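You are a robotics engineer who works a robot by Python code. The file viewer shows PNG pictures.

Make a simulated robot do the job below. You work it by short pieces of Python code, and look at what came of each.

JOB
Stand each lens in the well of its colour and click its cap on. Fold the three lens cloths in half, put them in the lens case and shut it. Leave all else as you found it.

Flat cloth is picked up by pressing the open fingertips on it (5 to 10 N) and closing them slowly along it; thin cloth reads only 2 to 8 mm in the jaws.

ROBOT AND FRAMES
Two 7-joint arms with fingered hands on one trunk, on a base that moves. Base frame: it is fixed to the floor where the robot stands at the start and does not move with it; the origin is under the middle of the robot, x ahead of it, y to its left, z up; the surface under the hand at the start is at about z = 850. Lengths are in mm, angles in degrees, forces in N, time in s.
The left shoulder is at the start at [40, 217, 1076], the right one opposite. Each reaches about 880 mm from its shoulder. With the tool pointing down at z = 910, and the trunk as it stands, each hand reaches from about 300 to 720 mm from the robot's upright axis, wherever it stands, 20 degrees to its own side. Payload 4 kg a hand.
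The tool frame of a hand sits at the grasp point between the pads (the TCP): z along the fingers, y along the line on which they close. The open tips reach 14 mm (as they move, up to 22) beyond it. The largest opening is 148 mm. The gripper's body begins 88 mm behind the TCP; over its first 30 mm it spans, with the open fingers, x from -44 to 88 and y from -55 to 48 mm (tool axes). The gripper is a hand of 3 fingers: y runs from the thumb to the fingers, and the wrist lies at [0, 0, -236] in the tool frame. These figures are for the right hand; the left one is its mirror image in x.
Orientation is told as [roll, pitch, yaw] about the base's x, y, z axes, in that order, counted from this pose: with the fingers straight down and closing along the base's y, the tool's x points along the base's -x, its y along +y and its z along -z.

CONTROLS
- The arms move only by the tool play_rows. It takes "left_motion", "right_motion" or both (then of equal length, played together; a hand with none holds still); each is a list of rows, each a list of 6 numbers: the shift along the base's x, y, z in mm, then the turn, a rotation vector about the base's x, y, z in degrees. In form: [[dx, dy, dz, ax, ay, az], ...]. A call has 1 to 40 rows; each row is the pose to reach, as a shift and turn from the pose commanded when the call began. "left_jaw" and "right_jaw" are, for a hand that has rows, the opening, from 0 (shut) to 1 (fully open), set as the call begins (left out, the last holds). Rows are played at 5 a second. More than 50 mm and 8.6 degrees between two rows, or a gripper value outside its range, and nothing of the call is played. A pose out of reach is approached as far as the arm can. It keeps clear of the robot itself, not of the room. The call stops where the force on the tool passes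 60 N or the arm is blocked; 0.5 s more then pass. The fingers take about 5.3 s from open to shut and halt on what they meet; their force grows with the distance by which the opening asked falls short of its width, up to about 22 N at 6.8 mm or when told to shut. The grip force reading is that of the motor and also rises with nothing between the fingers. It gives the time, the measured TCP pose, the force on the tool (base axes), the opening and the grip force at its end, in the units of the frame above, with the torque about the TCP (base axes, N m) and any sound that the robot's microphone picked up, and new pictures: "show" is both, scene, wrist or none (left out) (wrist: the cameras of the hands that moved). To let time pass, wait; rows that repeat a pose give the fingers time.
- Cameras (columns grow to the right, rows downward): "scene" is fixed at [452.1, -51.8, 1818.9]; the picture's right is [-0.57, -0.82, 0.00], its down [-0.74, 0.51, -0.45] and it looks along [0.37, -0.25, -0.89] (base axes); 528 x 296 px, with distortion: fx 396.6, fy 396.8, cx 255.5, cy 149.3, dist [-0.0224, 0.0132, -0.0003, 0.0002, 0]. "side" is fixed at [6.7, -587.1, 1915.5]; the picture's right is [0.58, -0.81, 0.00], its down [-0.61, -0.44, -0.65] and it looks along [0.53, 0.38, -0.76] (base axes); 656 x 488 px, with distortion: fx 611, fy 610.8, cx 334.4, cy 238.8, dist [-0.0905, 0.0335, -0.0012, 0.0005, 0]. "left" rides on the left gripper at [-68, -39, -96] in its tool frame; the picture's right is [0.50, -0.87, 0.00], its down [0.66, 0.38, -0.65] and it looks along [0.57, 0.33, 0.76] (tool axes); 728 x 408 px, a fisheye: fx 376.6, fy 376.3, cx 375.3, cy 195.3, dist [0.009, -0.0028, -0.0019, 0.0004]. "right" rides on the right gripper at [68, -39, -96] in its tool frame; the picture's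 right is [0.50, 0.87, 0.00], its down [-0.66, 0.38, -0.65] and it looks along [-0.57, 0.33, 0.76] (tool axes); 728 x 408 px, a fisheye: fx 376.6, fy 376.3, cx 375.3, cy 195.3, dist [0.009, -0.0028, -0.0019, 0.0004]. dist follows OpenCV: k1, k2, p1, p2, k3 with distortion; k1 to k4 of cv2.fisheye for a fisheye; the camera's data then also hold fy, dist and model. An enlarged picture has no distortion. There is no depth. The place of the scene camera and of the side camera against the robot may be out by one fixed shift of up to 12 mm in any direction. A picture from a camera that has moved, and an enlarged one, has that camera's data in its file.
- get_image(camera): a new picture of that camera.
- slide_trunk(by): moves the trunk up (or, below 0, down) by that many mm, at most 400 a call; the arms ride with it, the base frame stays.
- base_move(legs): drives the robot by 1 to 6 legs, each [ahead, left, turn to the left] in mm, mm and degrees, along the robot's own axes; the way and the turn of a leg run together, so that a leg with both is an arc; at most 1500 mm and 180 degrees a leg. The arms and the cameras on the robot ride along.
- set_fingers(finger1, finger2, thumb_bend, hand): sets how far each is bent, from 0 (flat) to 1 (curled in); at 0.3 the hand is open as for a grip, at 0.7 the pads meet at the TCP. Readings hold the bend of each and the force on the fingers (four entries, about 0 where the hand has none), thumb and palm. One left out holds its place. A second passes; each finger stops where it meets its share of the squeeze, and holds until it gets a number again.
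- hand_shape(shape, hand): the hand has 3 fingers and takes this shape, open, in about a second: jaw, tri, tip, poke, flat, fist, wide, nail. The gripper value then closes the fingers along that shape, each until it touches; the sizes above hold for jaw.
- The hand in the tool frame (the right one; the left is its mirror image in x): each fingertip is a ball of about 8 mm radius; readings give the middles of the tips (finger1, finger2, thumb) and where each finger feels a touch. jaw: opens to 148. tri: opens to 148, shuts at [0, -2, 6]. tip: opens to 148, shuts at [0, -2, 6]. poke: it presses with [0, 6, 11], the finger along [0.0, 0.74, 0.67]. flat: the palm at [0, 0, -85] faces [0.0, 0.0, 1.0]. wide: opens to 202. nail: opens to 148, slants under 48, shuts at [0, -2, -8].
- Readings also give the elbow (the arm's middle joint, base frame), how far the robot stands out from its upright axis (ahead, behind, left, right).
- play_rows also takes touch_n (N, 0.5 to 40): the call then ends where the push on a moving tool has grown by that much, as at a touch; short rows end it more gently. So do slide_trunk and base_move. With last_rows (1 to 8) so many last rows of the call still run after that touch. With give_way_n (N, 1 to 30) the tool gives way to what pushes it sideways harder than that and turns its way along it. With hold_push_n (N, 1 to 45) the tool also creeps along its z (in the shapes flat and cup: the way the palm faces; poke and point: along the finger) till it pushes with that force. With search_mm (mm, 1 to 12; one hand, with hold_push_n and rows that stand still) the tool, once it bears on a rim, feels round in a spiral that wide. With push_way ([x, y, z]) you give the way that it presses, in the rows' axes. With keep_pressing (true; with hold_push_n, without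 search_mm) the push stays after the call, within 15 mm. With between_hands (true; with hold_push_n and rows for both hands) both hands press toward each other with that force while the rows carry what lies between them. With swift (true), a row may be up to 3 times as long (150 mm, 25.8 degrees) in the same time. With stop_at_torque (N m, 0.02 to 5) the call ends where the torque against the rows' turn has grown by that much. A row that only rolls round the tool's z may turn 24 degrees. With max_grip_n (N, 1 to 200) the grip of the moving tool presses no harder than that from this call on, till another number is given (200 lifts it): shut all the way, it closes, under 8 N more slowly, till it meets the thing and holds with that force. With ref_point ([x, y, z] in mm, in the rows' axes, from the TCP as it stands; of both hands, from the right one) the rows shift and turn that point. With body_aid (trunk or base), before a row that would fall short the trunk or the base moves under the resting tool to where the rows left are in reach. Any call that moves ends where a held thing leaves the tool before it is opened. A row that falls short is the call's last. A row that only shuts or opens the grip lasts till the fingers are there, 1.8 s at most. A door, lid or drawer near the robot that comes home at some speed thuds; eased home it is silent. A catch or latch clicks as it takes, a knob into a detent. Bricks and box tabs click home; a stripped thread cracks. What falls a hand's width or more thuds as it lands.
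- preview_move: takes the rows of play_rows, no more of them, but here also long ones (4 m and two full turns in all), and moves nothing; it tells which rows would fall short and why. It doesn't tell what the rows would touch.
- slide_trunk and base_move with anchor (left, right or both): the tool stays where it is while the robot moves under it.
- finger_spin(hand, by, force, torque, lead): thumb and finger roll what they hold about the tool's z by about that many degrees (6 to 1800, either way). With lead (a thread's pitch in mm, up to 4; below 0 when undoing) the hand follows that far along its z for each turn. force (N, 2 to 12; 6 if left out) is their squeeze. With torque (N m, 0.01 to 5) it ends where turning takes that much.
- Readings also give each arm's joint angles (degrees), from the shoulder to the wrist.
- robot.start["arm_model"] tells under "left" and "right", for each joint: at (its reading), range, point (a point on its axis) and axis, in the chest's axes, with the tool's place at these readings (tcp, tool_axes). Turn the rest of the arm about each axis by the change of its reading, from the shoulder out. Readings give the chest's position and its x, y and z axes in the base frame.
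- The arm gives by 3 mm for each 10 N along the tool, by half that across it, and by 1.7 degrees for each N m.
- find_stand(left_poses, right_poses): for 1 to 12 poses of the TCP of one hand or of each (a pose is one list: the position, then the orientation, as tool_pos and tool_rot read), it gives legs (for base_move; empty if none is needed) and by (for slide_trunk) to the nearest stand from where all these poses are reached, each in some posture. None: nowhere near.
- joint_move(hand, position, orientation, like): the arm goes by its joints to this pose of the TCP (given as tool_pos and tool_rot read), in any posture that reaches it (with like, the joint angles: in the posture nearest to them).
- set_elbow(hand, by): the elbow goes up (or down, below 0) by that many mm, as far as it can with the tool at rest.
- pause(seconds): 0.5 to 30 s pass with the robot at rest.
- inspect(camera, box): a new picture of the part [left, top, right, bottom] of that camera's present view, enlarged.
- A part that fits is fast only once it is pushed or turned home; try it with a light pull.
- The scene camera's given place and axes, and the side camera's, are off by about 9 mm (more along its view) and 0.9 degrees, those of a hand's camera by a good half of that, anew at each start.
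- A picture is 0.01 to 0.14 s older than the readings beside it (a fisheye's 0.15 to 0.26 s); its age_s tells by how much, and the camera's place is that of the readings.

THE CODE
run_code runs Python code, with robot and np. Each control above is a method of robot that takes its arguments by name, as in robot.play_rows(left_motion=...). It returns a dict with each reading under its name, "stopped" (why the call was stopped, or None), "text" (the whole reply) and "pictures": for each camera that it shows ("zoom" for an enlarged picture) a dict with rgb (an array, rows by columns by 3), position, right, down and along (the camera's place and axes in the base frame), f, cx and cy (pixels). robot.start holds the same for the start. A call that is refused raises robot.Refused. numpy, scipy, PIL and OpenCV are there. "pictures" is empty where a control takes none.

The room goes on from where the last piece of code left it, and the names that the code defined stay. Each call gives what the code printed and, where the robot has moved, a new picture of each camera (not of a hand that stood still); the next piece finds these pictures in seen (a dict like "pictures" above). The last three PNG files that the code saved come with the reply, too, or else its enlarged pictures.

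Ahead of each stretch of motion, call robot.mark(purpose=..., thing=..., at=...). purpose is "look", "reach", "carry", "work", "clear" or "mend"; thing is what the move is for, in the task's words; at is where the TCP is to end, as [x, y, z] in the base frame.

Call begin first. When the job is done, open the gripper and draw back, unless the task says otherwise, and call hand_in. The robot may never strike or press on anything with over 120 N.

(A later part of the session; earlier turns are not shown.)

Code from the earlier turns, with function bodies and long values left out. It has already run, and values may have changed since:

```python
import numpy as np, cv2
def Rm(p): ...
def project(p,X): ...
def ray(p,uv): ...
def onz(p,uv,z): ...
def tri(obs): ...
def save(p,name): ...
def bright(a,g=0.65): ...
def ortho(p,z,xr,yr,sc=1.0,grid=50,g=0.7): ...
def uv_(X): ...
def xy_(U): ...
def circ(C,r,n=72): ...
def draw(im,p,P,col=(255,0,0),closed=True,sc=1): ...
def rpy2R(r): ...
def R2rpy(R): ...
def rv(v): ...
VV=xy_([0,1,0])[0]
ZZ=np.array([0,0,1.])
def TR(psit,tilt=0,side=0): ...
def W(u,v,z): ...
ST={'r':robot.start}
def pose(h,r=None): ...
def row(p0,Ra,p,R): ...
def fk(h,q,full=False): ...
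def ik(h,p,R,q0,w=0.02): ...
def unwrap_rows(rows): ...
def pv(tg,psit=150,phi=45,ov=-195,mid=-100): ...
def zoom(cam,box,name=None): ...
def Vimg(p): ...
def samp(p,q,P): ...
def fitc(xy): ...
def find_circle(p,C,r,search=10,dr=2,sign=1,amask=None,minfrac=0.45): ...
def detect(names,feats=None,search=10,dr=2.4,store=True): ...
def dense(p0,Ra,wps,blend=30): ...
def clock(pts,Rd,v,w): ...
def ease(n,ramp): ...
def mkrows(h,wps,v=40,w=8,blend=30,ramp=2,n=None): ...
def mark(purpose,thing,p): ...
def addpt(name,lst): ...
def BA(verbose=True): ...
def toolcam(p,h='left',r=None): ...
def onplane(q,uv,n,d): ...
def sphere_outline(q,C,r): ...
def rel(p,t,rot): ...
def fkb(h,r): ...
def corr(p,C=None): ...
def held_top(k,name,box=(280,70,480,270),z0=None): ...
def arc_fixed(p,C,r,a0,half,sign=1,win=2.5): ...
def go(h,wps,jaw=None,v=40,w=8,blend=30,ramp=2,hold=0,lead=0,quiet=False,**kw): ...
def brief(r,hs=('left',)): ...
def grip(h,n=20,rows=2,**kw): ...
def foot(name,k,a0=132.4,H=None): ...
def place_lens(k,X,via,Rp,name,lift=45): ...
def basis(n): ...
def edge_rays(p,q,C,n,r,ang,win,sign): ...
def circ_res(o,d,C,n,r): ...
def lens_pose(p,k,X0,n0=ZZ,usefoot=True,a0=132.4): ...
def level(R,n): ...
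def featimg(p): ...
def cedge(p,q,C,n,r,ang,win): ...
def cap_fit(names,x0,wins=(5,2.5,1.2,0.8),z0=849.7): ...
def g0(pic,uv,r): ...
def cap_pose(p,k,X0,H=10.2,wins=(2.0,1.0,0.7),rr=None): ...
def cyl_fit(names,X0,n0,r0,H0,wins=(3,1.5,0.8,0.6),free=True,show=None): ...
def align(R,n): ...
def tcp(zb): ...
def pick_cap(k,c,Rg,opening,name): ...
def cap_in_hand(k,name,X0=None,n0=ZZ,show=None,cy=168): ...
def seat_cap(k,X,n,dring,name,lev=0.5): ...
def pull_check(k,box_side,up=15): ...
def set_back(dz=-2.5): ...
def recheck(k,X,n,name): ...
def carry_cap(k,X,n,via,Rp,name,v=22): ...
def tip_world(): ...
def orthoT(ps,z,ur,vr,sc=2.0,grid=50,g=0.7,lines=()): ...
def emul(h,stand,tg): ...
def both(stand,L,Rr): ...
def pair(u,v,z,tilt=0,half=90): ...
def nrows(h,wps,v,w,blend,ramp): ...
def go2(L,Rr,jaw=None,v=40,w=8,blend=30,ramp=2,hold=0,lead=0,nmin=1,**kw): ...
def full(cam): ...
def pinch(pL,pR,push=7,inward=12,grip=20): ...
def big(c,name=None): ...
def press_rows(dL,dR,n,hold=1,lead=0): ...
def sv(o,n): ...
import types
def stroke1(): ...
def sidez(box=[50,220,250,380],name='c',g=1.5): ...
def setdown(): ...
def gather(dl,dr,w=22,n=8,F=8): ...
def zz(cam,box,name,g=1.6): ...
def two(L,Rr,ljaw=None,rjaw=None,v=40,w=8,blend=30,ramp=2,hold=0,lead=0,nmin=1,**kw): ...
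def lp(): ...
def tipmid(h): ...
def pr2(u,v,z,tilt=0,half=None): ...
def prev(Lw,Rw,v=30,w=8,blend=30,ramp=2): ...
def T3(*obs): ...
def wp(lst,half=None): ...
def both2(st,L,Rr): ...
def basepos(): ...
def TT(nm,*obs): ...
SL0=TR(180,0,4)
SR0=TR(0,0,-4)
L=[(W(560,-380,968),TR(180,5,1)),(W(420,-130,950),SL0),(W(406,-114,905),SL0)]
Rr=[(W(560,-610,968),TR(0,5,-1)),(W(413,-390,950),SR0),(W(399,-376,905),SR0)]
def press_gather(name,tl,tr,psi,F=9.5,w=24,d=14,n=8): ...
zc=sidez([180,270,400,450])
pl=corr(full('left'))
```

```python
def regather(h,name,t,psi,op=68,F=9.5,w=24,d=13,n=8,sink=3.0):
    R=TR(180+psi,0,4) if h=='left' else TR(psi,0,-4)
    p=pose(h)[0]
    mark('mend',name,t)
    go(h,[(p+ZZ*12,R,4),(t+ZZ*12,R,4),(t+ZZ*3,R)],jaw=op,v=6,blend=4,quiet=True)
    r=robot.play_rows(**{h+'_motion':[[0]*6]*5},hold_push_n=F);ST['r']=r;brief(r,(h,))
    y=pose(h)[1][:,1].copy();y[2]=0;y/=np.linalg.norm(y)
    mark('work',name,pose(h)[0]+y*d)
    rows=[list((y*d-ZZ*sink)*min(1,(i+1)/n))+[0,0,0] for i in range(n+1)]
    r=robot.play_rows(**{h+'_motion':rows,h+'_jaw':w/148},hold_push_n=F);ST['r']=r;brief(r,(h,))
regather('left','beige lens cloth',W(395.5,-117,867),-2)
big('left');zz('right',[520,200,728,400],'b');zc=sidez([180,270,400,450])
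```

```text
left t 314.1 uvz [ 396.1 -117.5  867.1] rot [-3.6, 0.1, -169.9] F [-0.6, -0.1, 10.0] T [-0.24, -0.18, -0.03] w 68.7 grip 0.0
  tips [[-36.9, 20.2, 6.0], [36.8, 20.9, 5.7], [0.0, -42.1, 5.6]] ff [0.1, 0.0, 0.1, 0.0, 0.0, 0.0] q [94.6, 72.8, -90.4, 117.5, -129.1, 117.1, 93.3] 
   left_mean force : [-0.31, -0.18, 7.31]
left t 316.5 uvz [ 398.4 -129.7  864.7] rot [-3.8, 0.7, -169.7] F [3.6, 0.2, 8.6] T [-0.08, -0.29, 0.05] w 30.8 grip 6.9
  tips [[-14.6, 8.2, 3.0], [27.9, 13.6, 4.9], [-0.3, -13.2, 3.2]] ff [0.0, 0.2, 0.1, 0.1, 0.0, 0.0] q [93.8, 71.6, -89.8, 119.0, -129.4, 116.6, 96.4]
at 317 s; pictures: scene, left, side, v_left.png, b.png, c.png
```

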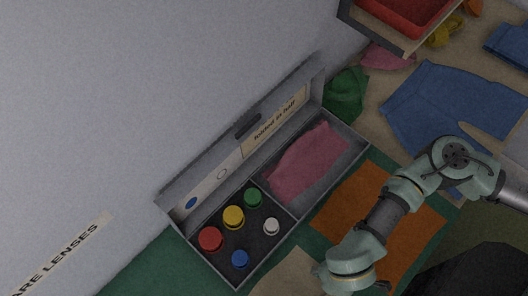

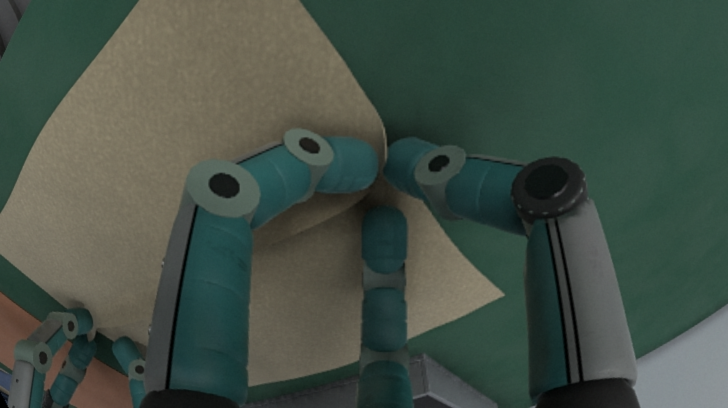

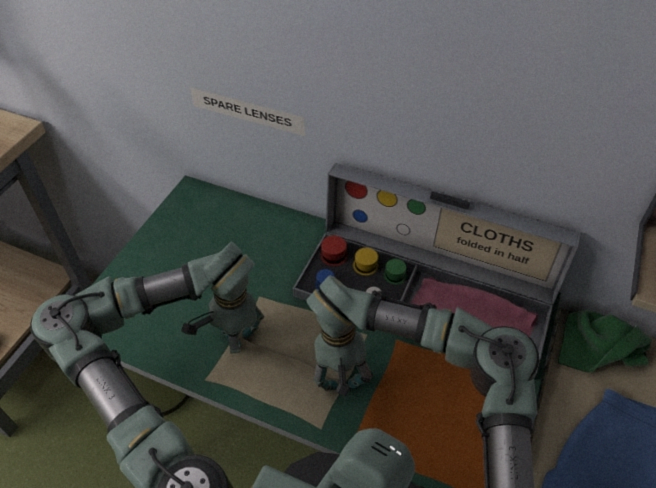

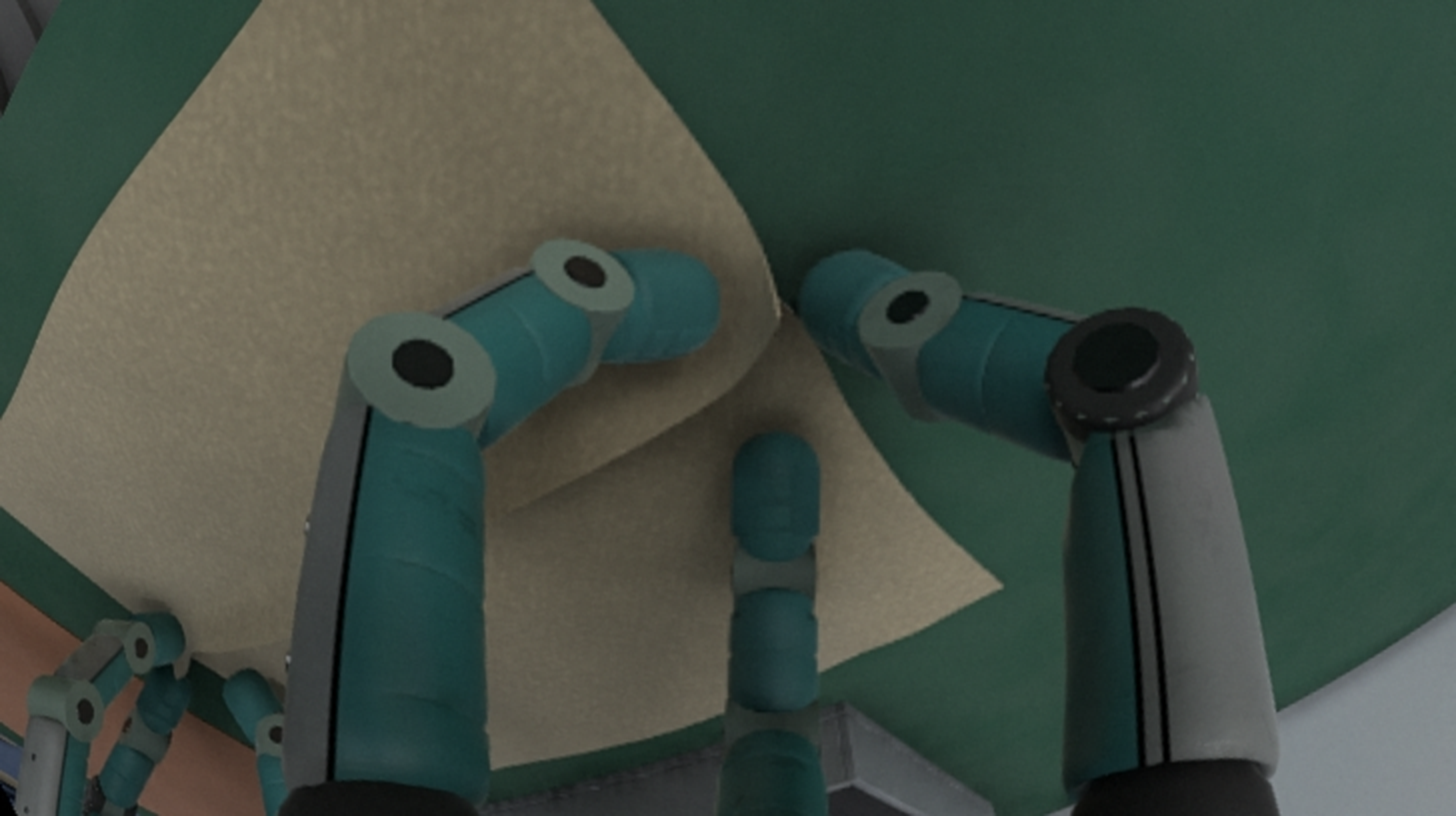

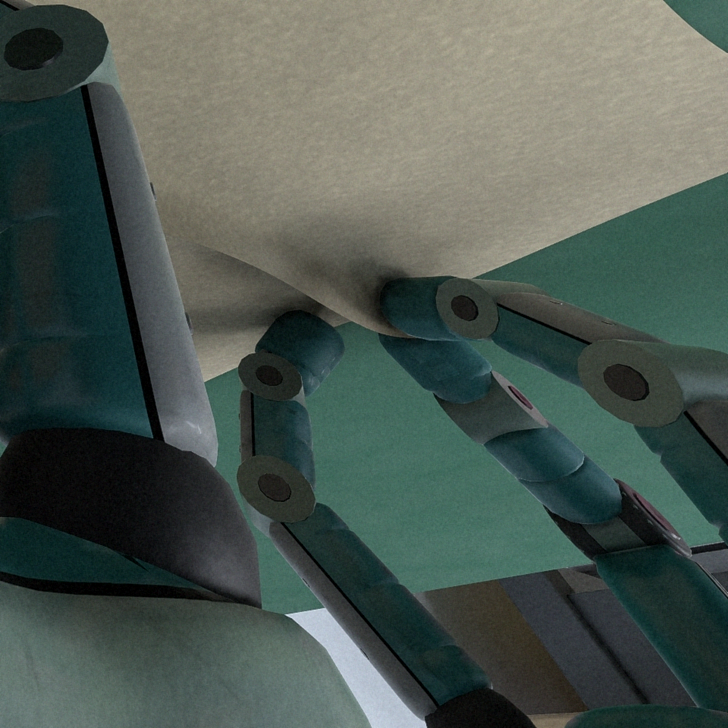

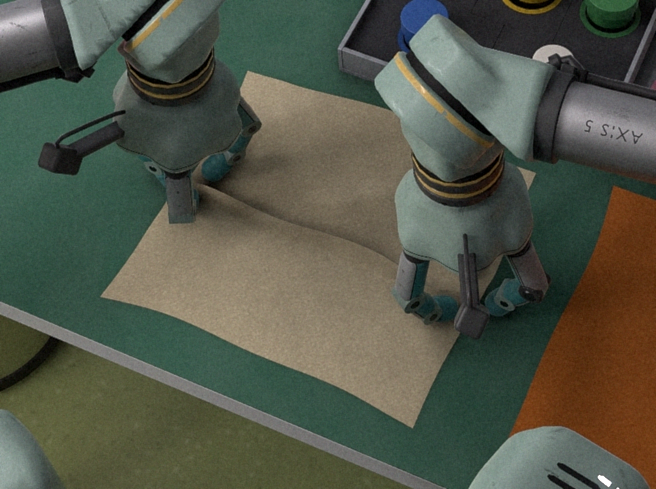

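```python
mark('work','beige lens cloth',pose('left')[0])
r=robot.set_fingers(finger1=0.725,finger2=0.725,hand='left');ST['r']=r;brief(r,('left',));print(r['left_bend'])
mark('work','beige lens cloth',pose('right')[0])
r=robot.set_fingers(finger1=0.725,finger2=0.725,hand='right');ST['r']=r;brief(r,('left','right'));print(r['left_bend'],r['right_bend'])
print(uv_(tipmid('left'))[0],uv_(tipmid('right'))[0])
zz('left',[250,80,480,300],'a');zz('right',[280,90,490,290],'b');zc=sidez([180,270,400,450])
```

```text
left t 318.0 uvz [ 398.1 -131.1  865. ] rot [-3.8, 0.6, -169.9] F [3.5, -1.4, 8.0] T [-0.06, -0.25, 0.0] w 7.6 grip 0.0
  tips [[-3.9, 2.1, 4.2], [18.5, 9.0, 5.4], [-0.1, -20.1, 6.6]] ff [0.1, 0.1, 0.0, 0.0, 0.0, 0.1] q [93.8, 71.5, -89.8, 119.0, -129.4, 116.7, 96.4] 
   left_mean force : [2.98, -0.73, 6.55]
[0.72, 0.64, 0.64]
left t 319.2 uvz [ 398.5 -131.   866. ] rot [-3.7, 0.8, -169.9] F [4.6, -1.7, 9.8] T [-0.09, -0.26, 0.0] w 7.6 grip 0.0
  tips [[-3.9, 2.1, 4.2], [16.8, 8.7, 5.4], [-0.1, -20.1, 6.6]] ff [0.0, 0.0, 0.0, 0.1, 0.1, 0.1] q [93.9, 71.5, -89.7, 119.0, -129.4, 116.7, 96.4] 
right t 319.2 uvz [ 397.3 -361.8  865.7] rot [-3.8, 0.1, 9.6] F [-3.0, 2.9, 7.0] T [0.02, 0.15, 0.02] w 11.5 grip 0.1
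  tips [[10.8, 4.5, 4.8], [-7.2, 2.6, 5.3], [0.4, -20.3, 5.9]] ff [0.1, 0.1, 0.0, 0.1, 0.0, 0.0] q [96.8, -12.2, -93.4, 82.4, -117.5, 109.2, 151.5] 
   left_mean force : [4.29, -1.79, 9.29]
   right_mean force : [-2.28, 2.1, 7.81]
[0.72, 0.64, 0.64] [0.69, 0.7, 0.63]
[ 404.77259701 -136.35655828  860.95208751] [ 395.63685609 -358.45835065  860.42897986]
at 319 s; pictures: scene, right, left, side, a.png, b.png, c.png
```

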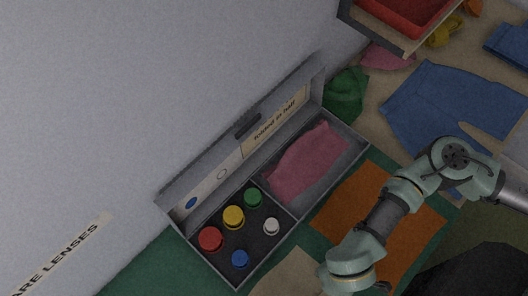

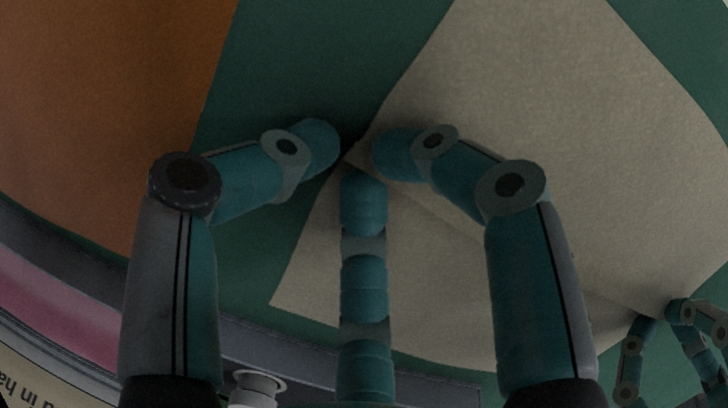

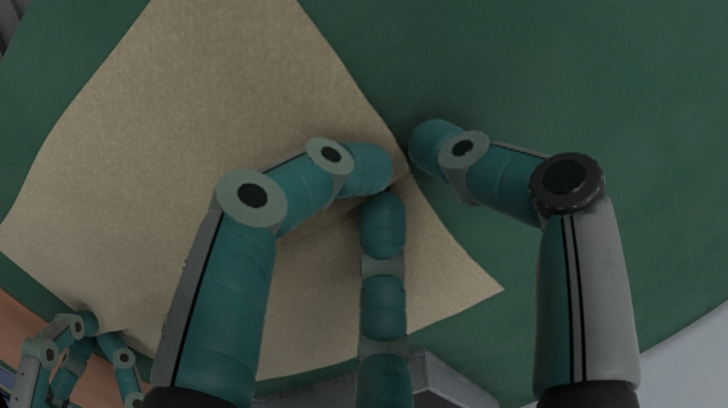

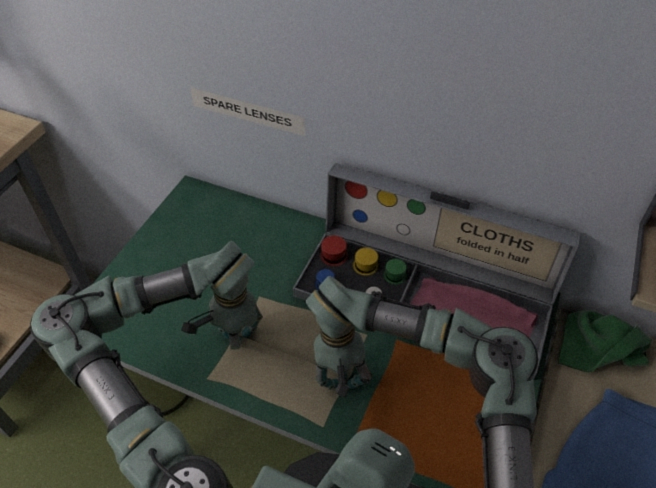

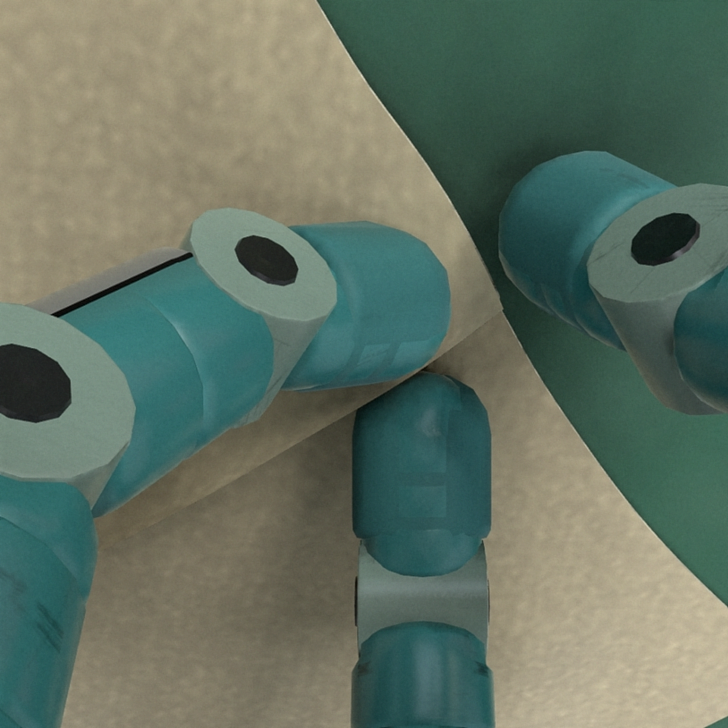

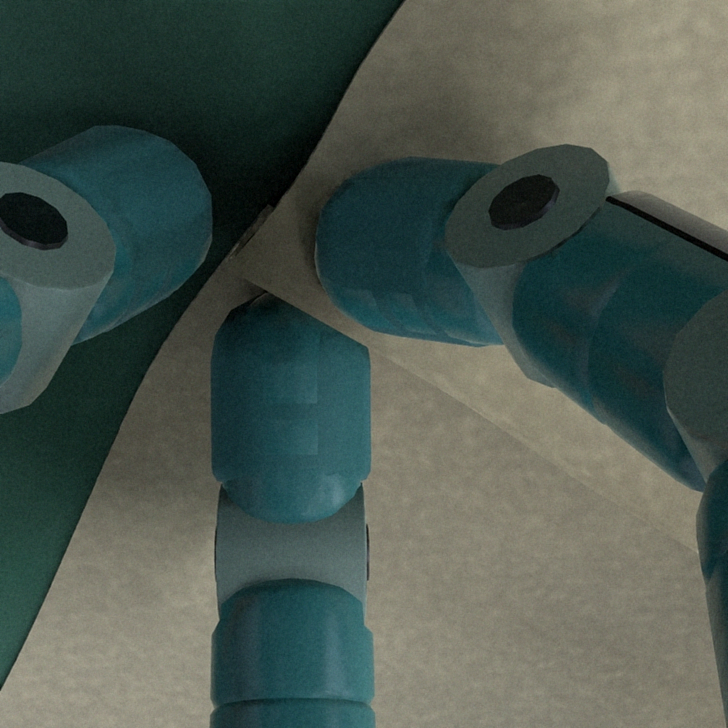

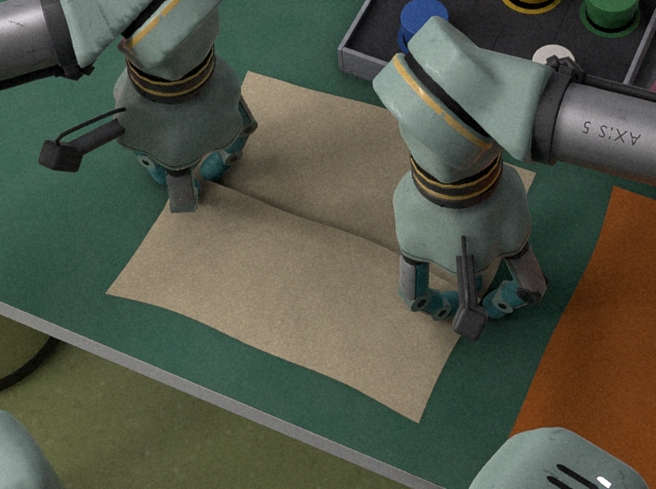

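```python
za=corr(zz('left',[330,110,450,230],'a',1.5));zb=corr(zz('right',[610,270,728,370],'b',2.2));zs=corr(zz('side',[215,310,285,365],'c',2.0))
```

```text
at 319 s; pictures: a.png, b.png, c.png
```

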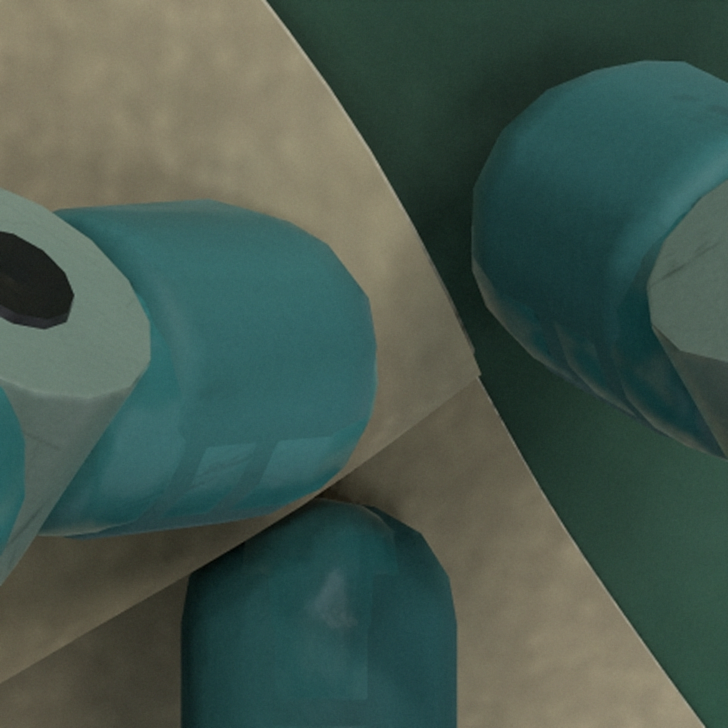

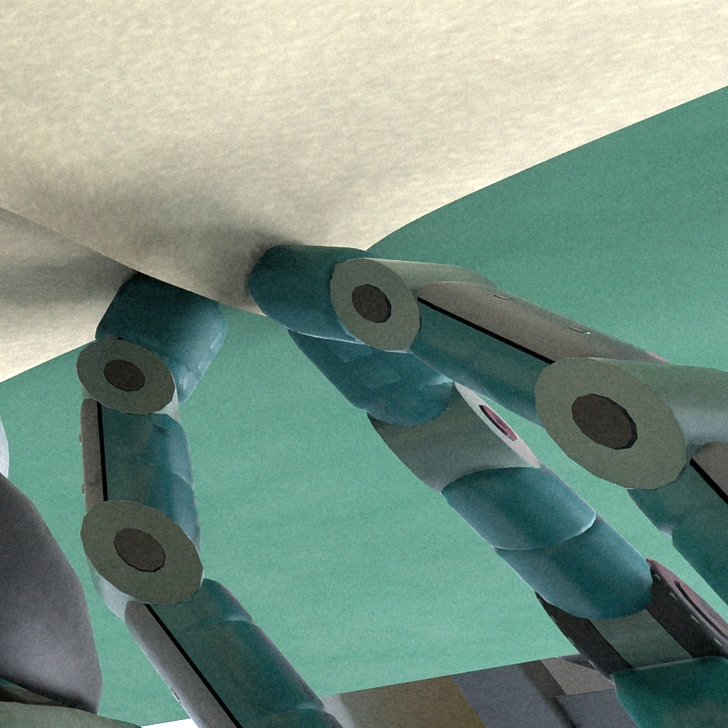

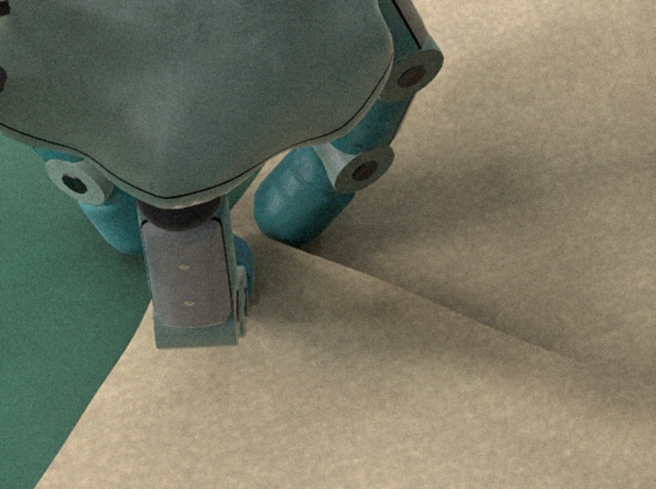

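```python
def ray(p,px):
    X=onz(p,px,800.);X=np.array(X).reshape(-1)[:3];d=X-np.array(p['position']);return np.array(p['position']),d/np.linalg.norm(d)
def plane(p,a,b):
    o,d1=ray(p,a);_,d2=ray(p,b);n=np.cross(d1,d2);n/=np.linalg.norm(n);return n,n@o
def line_at(pls,v):
    A=[n for n,c in pls];b=[c for n,c in pls]
    A=np.array(A+[VV*10]);b=np.array(b+[10*(VV@W(0,v,0))]);X=np.linalg.lstsq(A,b,rcond=None)[0];return uv_(X)[0].round(1),(A@X-b).round(1)
P1=plane(za,(478,375),(0,683));P2=plane(zb,(60,233),(262,315));P3=plane(zs,(270,237),(400,285))
for v in(-125,-137,-150): print(line_at([P1,P2,P3],v),line_at([P1,P2],v)[0],line_at([P1,P3],v)[0])
p,R=pose('left')
for t in ST['r']['left_fingertips']: print(uv_(p+R@np.array(t))[0].round(1))
```

```text
Traceback (most recent call last):
  File "code138", line 2, in ray
    X=onz(p,px,800.);X=np.array(X).reshape(-1)[:3];d=X-np.array(p['position']);return np.array(p['position']),d/np.linalg.norm(d)
  File "code138", line 2, in ray
    X=onz(p,px,800.);X=np.array(X).reshape(-1)[:3];d=X-np.array(p['position']);return np.array(p['position']),d/np.linalg.norm(d)
  File "code138", line 2, in ray
    X=onz(p,px,800.);X=np.array(X).reshape(-1)[:3];d=X-np.array(p['position']);return np.array(p['position']),d/np.linalg.norm(d)
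RecursionError: maximum recursion depth exceeded
at 319 s; pictures: none, as the robot has not moved
```

```python
import gc,dis,linecache
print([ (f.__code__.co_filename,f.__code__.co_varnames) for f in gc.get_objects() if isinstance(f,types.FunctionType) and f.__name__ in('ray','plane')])
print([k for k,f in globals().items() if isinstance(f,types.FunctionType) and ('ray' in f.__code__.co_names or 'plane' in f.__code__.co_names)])
dis.dis(onz)
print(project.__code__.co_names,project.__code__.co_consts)
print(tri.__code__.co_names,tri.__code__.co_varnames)
print({k:(v if k!='rgb' else v.shape) for k,v in pl.items()})
print({k:(v if k!='rgb' else v.shape) for k,v in corr(full('side')).items()})
print({k:(v if k!='rgb' else v.shape) for k,v in za.items()})
```

```text
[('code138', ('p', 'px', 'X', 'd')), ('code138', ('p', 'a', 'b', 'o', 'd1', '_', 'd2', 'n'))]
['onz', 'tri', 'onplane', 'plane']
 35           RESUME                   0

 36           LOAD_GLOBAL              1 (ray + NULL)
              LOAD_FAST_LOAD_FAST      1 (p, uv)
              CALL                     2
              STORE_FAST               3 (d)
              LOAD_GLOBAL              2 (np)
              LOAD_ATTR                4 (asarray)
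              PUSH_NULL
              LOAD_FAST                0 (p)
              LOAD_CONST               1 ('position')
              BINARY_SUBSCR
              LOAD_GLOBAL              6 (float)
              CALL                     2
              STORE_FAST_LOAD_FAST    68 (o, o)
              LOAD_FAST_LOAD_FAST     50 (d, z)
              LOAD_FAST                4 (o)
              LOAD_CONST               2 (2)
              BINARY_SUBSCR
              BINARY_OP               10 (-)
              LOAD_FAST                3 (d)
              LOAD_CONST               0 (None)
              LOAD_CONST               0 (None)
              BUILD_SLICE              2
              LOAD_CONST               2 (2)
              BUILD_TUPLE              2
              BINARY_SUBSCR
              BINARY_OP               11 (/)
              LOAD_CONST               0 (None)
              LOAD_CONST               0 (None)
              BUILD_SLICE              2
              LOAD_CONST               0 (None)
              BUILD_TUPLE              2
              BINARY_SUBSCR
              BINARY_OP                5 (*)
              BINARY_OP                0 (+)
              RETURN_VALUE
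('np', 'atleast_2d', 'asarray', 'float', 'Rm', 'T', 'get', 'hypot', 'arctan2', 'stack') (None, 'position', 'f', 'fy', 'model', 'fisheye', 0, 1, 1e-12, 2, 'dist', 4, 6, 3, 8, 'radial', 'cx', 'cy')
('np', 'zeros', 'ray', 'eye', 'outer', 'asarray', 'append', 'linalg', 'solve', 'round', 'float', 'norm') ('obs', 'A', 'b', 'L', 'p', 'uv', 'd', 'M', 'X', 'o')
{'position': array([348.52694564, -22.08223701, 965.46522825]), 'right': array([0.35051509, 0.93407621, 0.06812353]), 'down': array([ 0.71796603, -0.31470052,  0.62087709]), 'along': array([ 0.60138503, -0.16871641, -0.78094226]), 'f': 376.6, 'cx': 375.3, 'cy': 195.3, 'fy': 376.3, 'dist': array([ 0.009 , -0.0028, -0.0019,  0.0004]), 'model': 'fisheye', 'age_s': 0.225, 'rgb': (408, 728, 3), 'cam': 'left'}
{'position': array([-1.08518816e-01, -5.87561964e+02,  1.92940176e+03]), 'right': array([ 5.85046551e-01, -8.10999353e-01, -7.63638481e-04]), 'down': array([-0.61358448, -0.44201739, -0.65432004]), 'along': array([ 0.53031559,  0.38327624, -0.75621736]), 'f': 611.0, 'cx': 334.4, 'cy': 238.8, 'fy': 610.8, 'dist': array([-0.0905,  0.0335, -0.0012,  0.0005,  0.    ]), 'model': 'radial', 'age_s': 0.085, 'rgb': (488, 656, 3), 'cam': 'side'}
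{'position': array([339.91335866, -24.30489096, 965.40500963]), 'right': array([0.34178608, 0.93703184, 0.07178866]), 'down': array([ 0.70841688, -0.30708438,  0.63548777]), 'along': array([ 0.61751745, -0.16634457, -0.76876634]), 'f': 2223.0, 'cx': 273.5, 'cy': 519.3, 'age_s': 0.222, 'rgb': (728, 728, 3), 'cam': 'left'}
at 319 s; pictures: none, as the robot has not moved
```

```python
import cv2
def ray(p,uv):
    uv=np.atleast_2d(np.asarray(uv,float));fx=p['f'];fy=p.get('fy',fx)
    x=(uv[:,0]-p['cx'])/fx;y=(uv[:,1]-p['cy'])/fy
    m=p.get('model')
    if m=='fisheye':
        k=p['dist'];td=np.hypot(x,y);th=td.copy()
        for _ in range(20): th=td/(1+k[0]*th**2+k[1]*th**4+k[2]*th**6+k[3]*th**8)
        s=np.sin(th)/np.maximum(td,1e-12);d=np.c_[x*s,y*s,np.cos(th)]
    elif m=='radial':
        q=cv2.undistortPoints(np.c_[x,y].reshape(-1,1,2),np.eye(3),np.array(p['dist'],float)).reshape(-1,2);d=np.c_[q,np.ones(len(q))]
    else: d=np.c_[x,y,np.ones(len(x))]
    d=d@np.array([p['right'],p['down'],p['along']],float)
    return d/np.linalg.norm(d,axis=1)[:,None]
for pp in (pl,corr(full('side')),za):
    print(project(pp,onz(pp,(100,300),852)).round(2))
print(uv_(onz(pl,(500,295),852))[0].round(1), tri([(za,(478,375)),(zs,(245,228))]))
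def vplane(p,a,b):
    d=ray(p,[a,b]);n=np.cross(d[0],d[1]);n/=np.linalg.norm(n);return n,n@np.array(p['position'])
P1=vplane(za,(478,375),(0,683));P2=vplane(zb,(60,233),(262,315));P3=vplane(zs,(270,237),(400,285))
for v_ in(-125,-137,-150): print(line_at([P1,P2,P3],v_),line_at([P1,P2],v_)[0],line_at([P1,P3],v_)[0])
def tips(h):
    p,R=pose(h);return uv_(np.array([p+R@np.array(t) for t in ST['r'][h+'_fingertips']])).round(1)
print(tips('left'))
```

```text
[[100. 300.]]
[[100. 300.]]
[[100. 300.]]
[ 515.1 -121.6  852. ] (array([432.3743687 , -33.67237668, 841.8188441 ]), [0.3, 0.3])
(array([ 408.6, -125. ,  853.3]), array([-1.1, -0.8,  0.3, -0. ])) [ 390.7 -125.   877.1] [ 413.5 -125.   844.4]
(array([ 408.4, -137. ,  854.4]), array([-0.7, -0.5,  0.2, -0. ])) [ 397.5 -137.   869. ] [ 411.4 -137.   849. ]
(array([ 408.2, -150. ,  855.6]), array([-0.2, -0.1,  0.1, -0. ])) [ 404.8 -150.   860.2] [ 409.2 -150.   853.9]
[[ 394.6 -132.7  861.6]
 [ 415.  -140.   860.3]
 [ 399.3 -110.6  860.7]]
at 319 s; pictures: none, as the robot has not moved
```

```python
print(tips('right'))
SLb=TR(178,0,3)
mark('mend','beige lens cloth',W(400,-124,878))
go('left',[(W(398,-130,878),SLb,3),(W(399,-124,881),SLb)],jaw=52,v=7,ramp=1,blend=3,hold=4)
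print(tips('left'))
big('left');zb=corr(zz('right',[590,250,728,380],'b',1.8));zc=sidez([180,270,400,450])
```

```text
[[ 386.7 -357.1  860.6]
 [ 404.6 -359.9  860.2]
 [ 395.9 -382.4  861.2]]
left t 320.9 uvz [ 395.7 -122.3  875.9] rot [-3.3, -1.1, -169.6] F [-0.1, -0.5, -0.7] T [0.07, -0.01, 0.01] w 51.6 grip 0.1
  tips [[-30.5, 16.8, 6.2], [30.2, 16.6, 6.0], [0.2, -34.2, 6.1]] ff [0.0, 0.1, 0.0, 0.0, 0.0, 0.0] q [95.8, 71.7, -90.1, 117.0, -128.6, 119.9, 92.7] 
   left_mean force : [0.03, -0.5, -0.65]
[[ 364.5 -137.7  869.3]
 [ 425.1 -139.6  868.4]
 [ 397.   -87.8  871.8]]
at 321 s; pictures: scene, left, side, v_left.png, b.png, c.png
```

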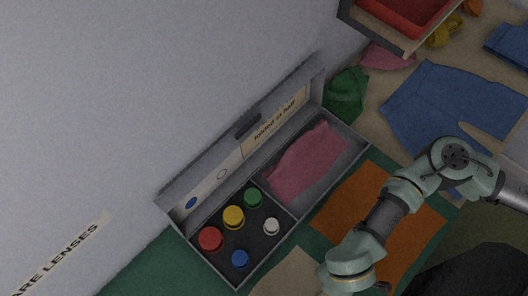

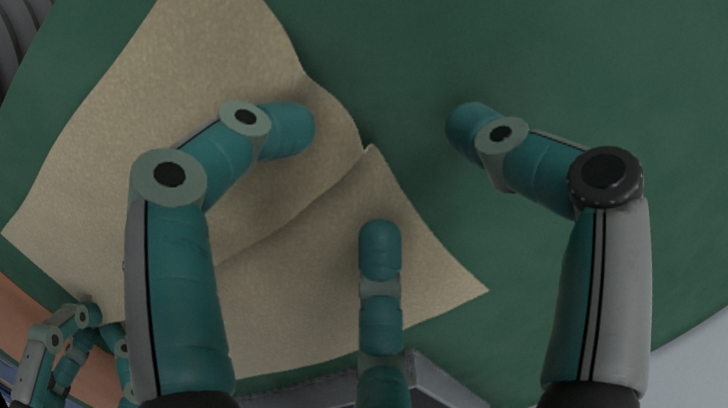

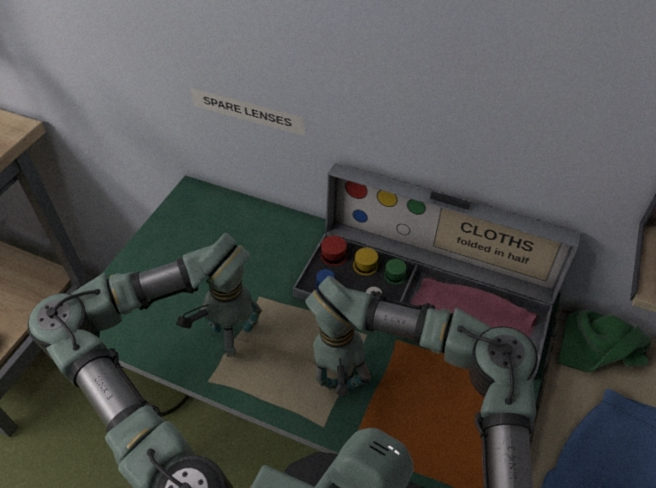

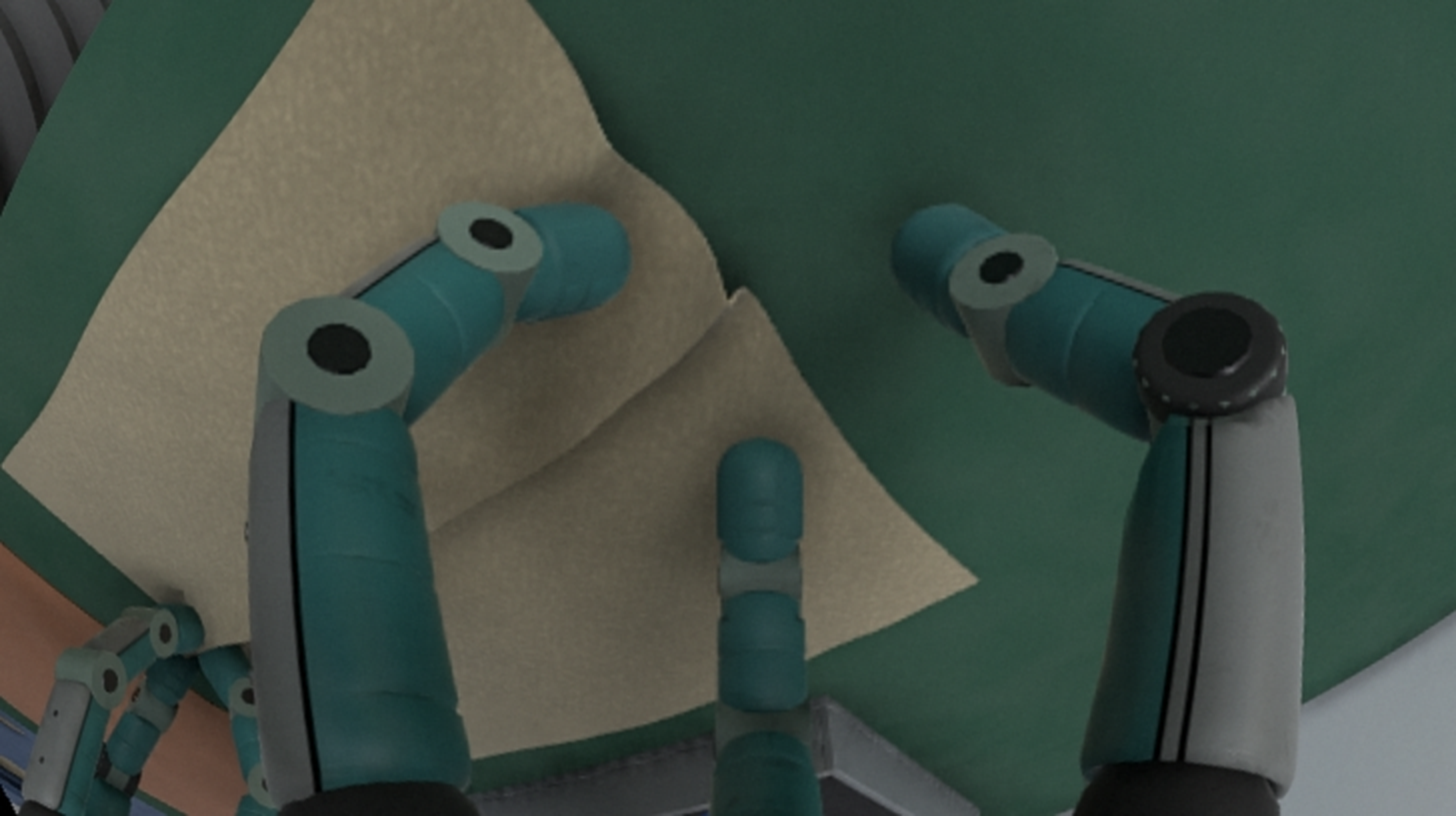

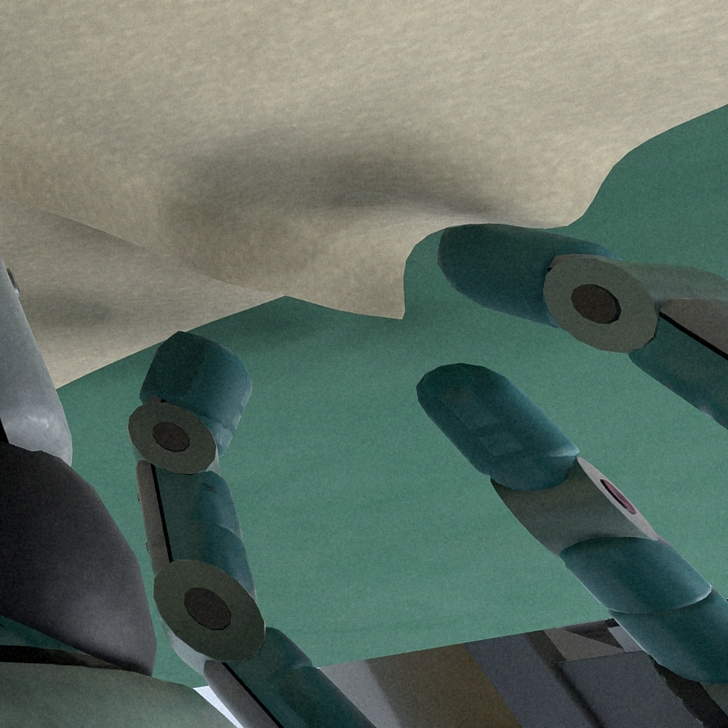

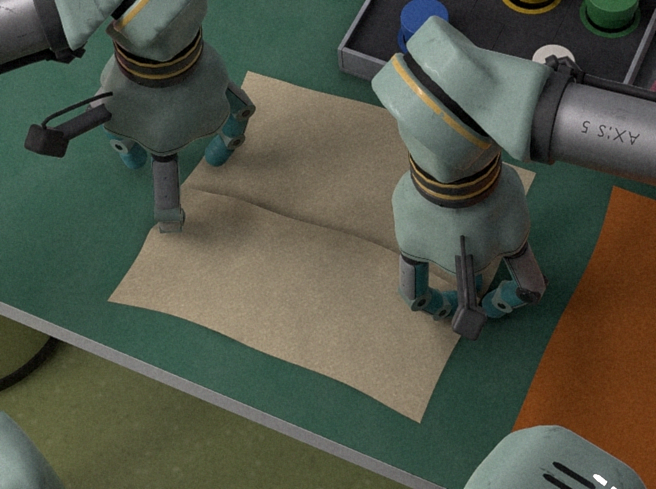

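```python
za=corr(zz('left',[280,50,420,190],'a',1.5));pl=corr(full('left'))
TT('crest',(pl,(364,150)),(zb,(403,318)))
TT('arch',(pl,(305,73)),(zb,(585,215)))
for nm,px in dict(FL=(107,300),BL=(248,72),FR=(420,422),BR=(535,172)).items(): print(nm,uv_(onz(zc,px,852))[0].round(1))
print('valley',uv_(onz(pl,(372,143),852))[0].round(1))
zs=corr(zz('side',[205,305,295,380],'c',2.0))
```

```text
crest [ 386.8 -123.3  863.8] [0.4, 0.4]
arch [ 350.8 -124.2  859.3] [1.9, 1.9]
FL [ 291.5 -121.   852. ]
BL [ 512.  -119.6  852. ]
FR [ 297.4 -368.1  852. ]
BR [ 516.4 -367.5  852. ]
valley [ 391.6 -122.6  852. ]
at 321 s; pictures: a.png, c.png
```

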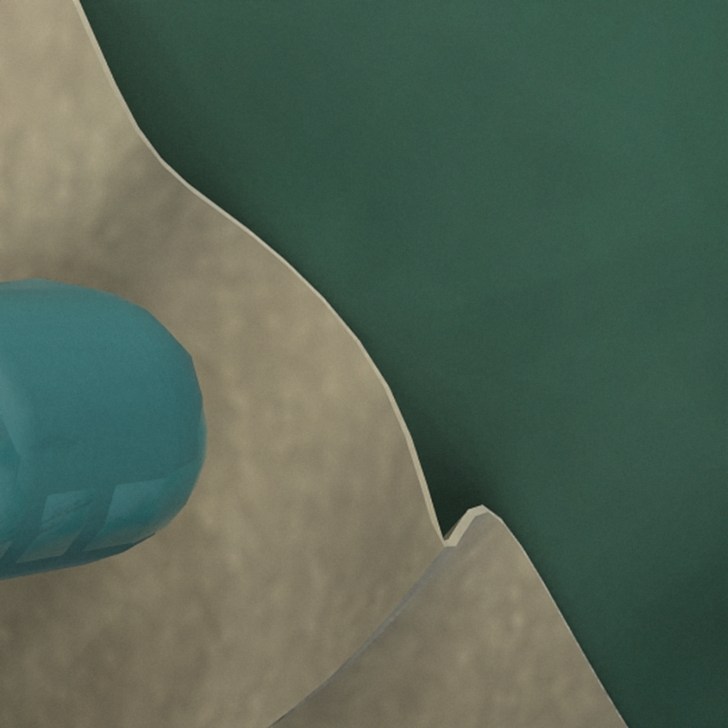

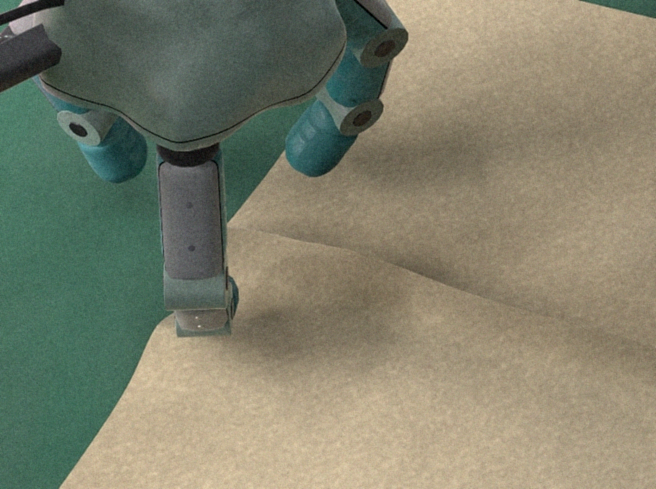

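```python
for px in [(447,545),(380,632),(272,728)]: print(uv_(onz(za,px,865))[0].round(1))
t_=W(390.5,-134,866.3)
mark('reach','beige lens cloth',t_)
go('left',[(t_+ZZ*7,SLb,3),(t_,SLb)],jaw=40,v=5,ramp=1,blend=3,hold=1)
print(tips('left'))
za=corr(zz('left',[280,70,460,250],'a',1.5));zb=corr(zz('right',[590,250,728,380],'b',1.8));zs=corr(zz('side',[205,305,295,380],'c',2.0))
```

```text
[ 386.7 -123.1  865. ]
[ 390.2 -131.4  865. ]
[ 392.9 -143.3  865. ]
left t 322.2 uvz [ 390.5 -134.2  866.7] rot [-2.8, -0.2, -169.6] F [0.1, 0.1, 1.0] T [-0.01, -0.02, 0.03] w 39.9 grip 0.1
  tips [[-24.2, 14.1, 5.5], [24.5, 13.2, 6.2], [-0.4, -28.5, 6.4]] ff [0.1, 0.1, 0.1, 0.1, 0.1, 0.1] q [93.6, 71.8, -89.0, 119.9, -128.3, 117.4, 96.9] 
[[ 365.8 -147.1  860.6]
 [ 414.5 -147.9  859.8]
 [ 391.1 -105.4  861.7]]
at 322 s; pictures: scene, left, side, a.png, b.png, c.png
```

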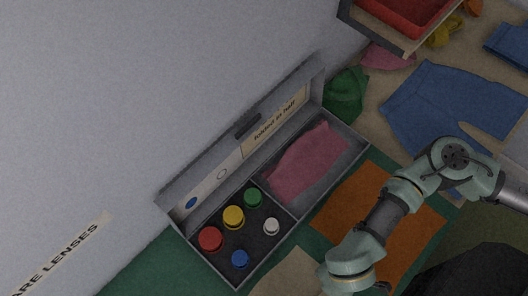

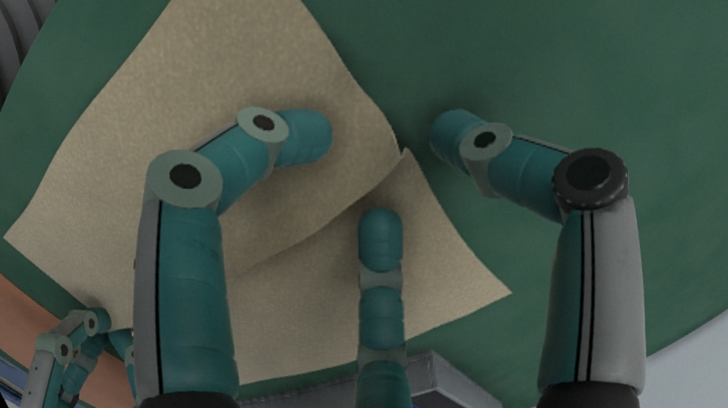

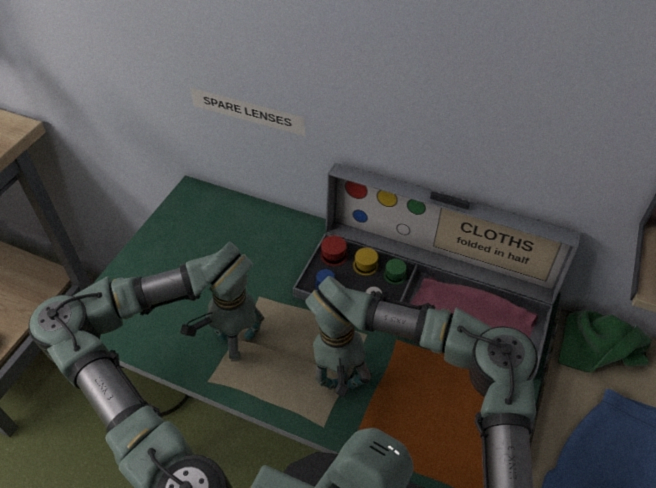

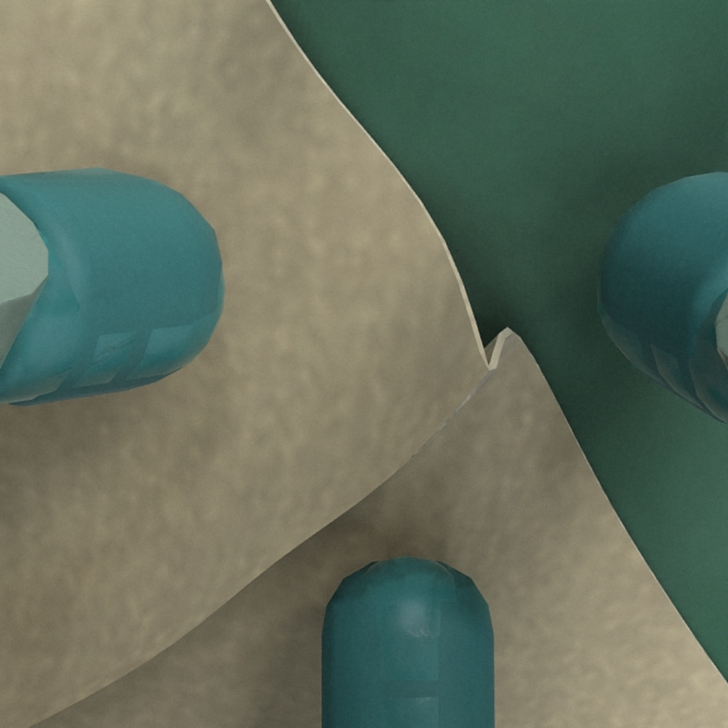

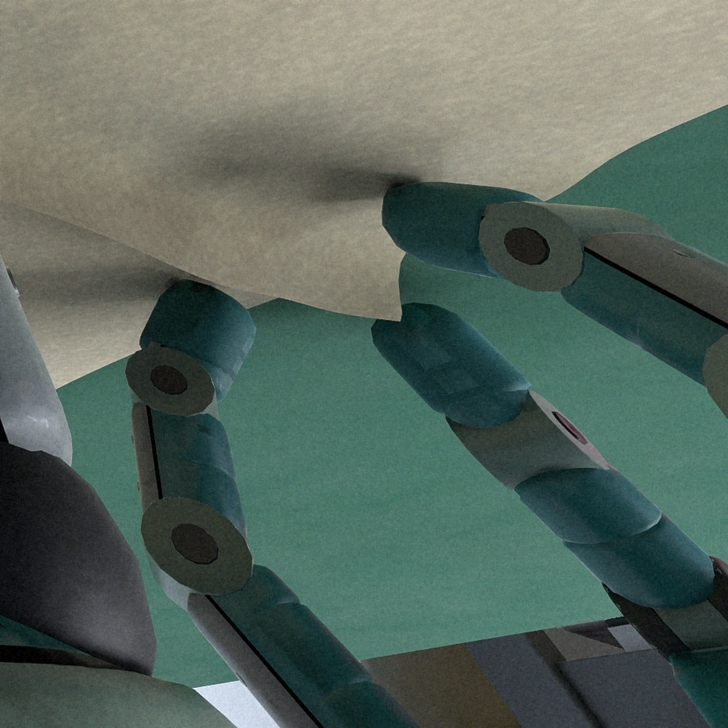

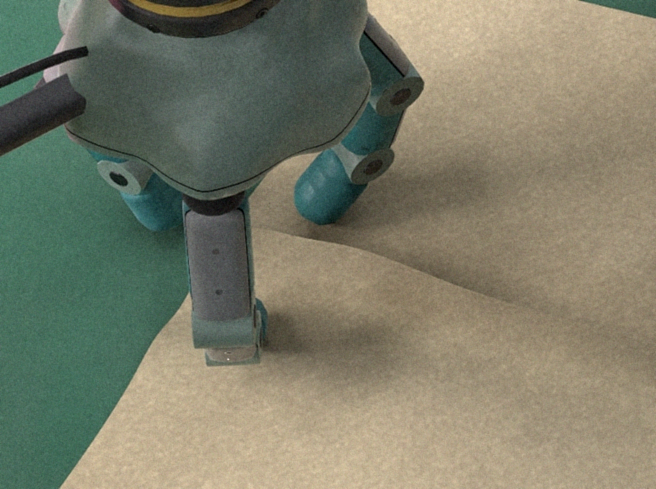

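```python
mark('work','beige lens cloth',pose('left')[0])
r=robot.set_fingers(finger1=0.725,finger2=0.725,hand='left');ST['r']=r;brief(r,('left',));print(r['left_bend'],tips('left'))
za=corr(zz('left',[280,70,460,250],'a',1.5));zb=corr(zz('right',[590,250,728,380],'b',1.8));zs=corr(zz('side',[205,305,295,380],'c',2.0))
```

```text
left t 323.6 uvz [ 392.2 -135.2  869. ] rot [-2.7, 0.3, -169.7] F [2.5, -1.4, 5.2] T [-0.06, -0.33, 0.0] w 21.4 grip 0.1
  tips [[-11.6, 7.3, 5.1], [20.6, 12.5, 9.0], [-0.4, -28.5, 6.4]] ff [0.0, 0.0, 0.0, 0.0, 0.0, 0.1] q [93.7, 71.9, -88.7, 119.9, -128.2, 117.2, 96.9] 
   left_mean force : [1.31, -0.68, 3.64]
[0.67, 0.61, 0.59] [[ 380.4 -141.8  863.5]
 [ 412.4 -148.   859.5]
 [ 392.9 -106.4  863.9]]
at 324 s; pictures: scene, left, side, a.png, b.png, c.png
```

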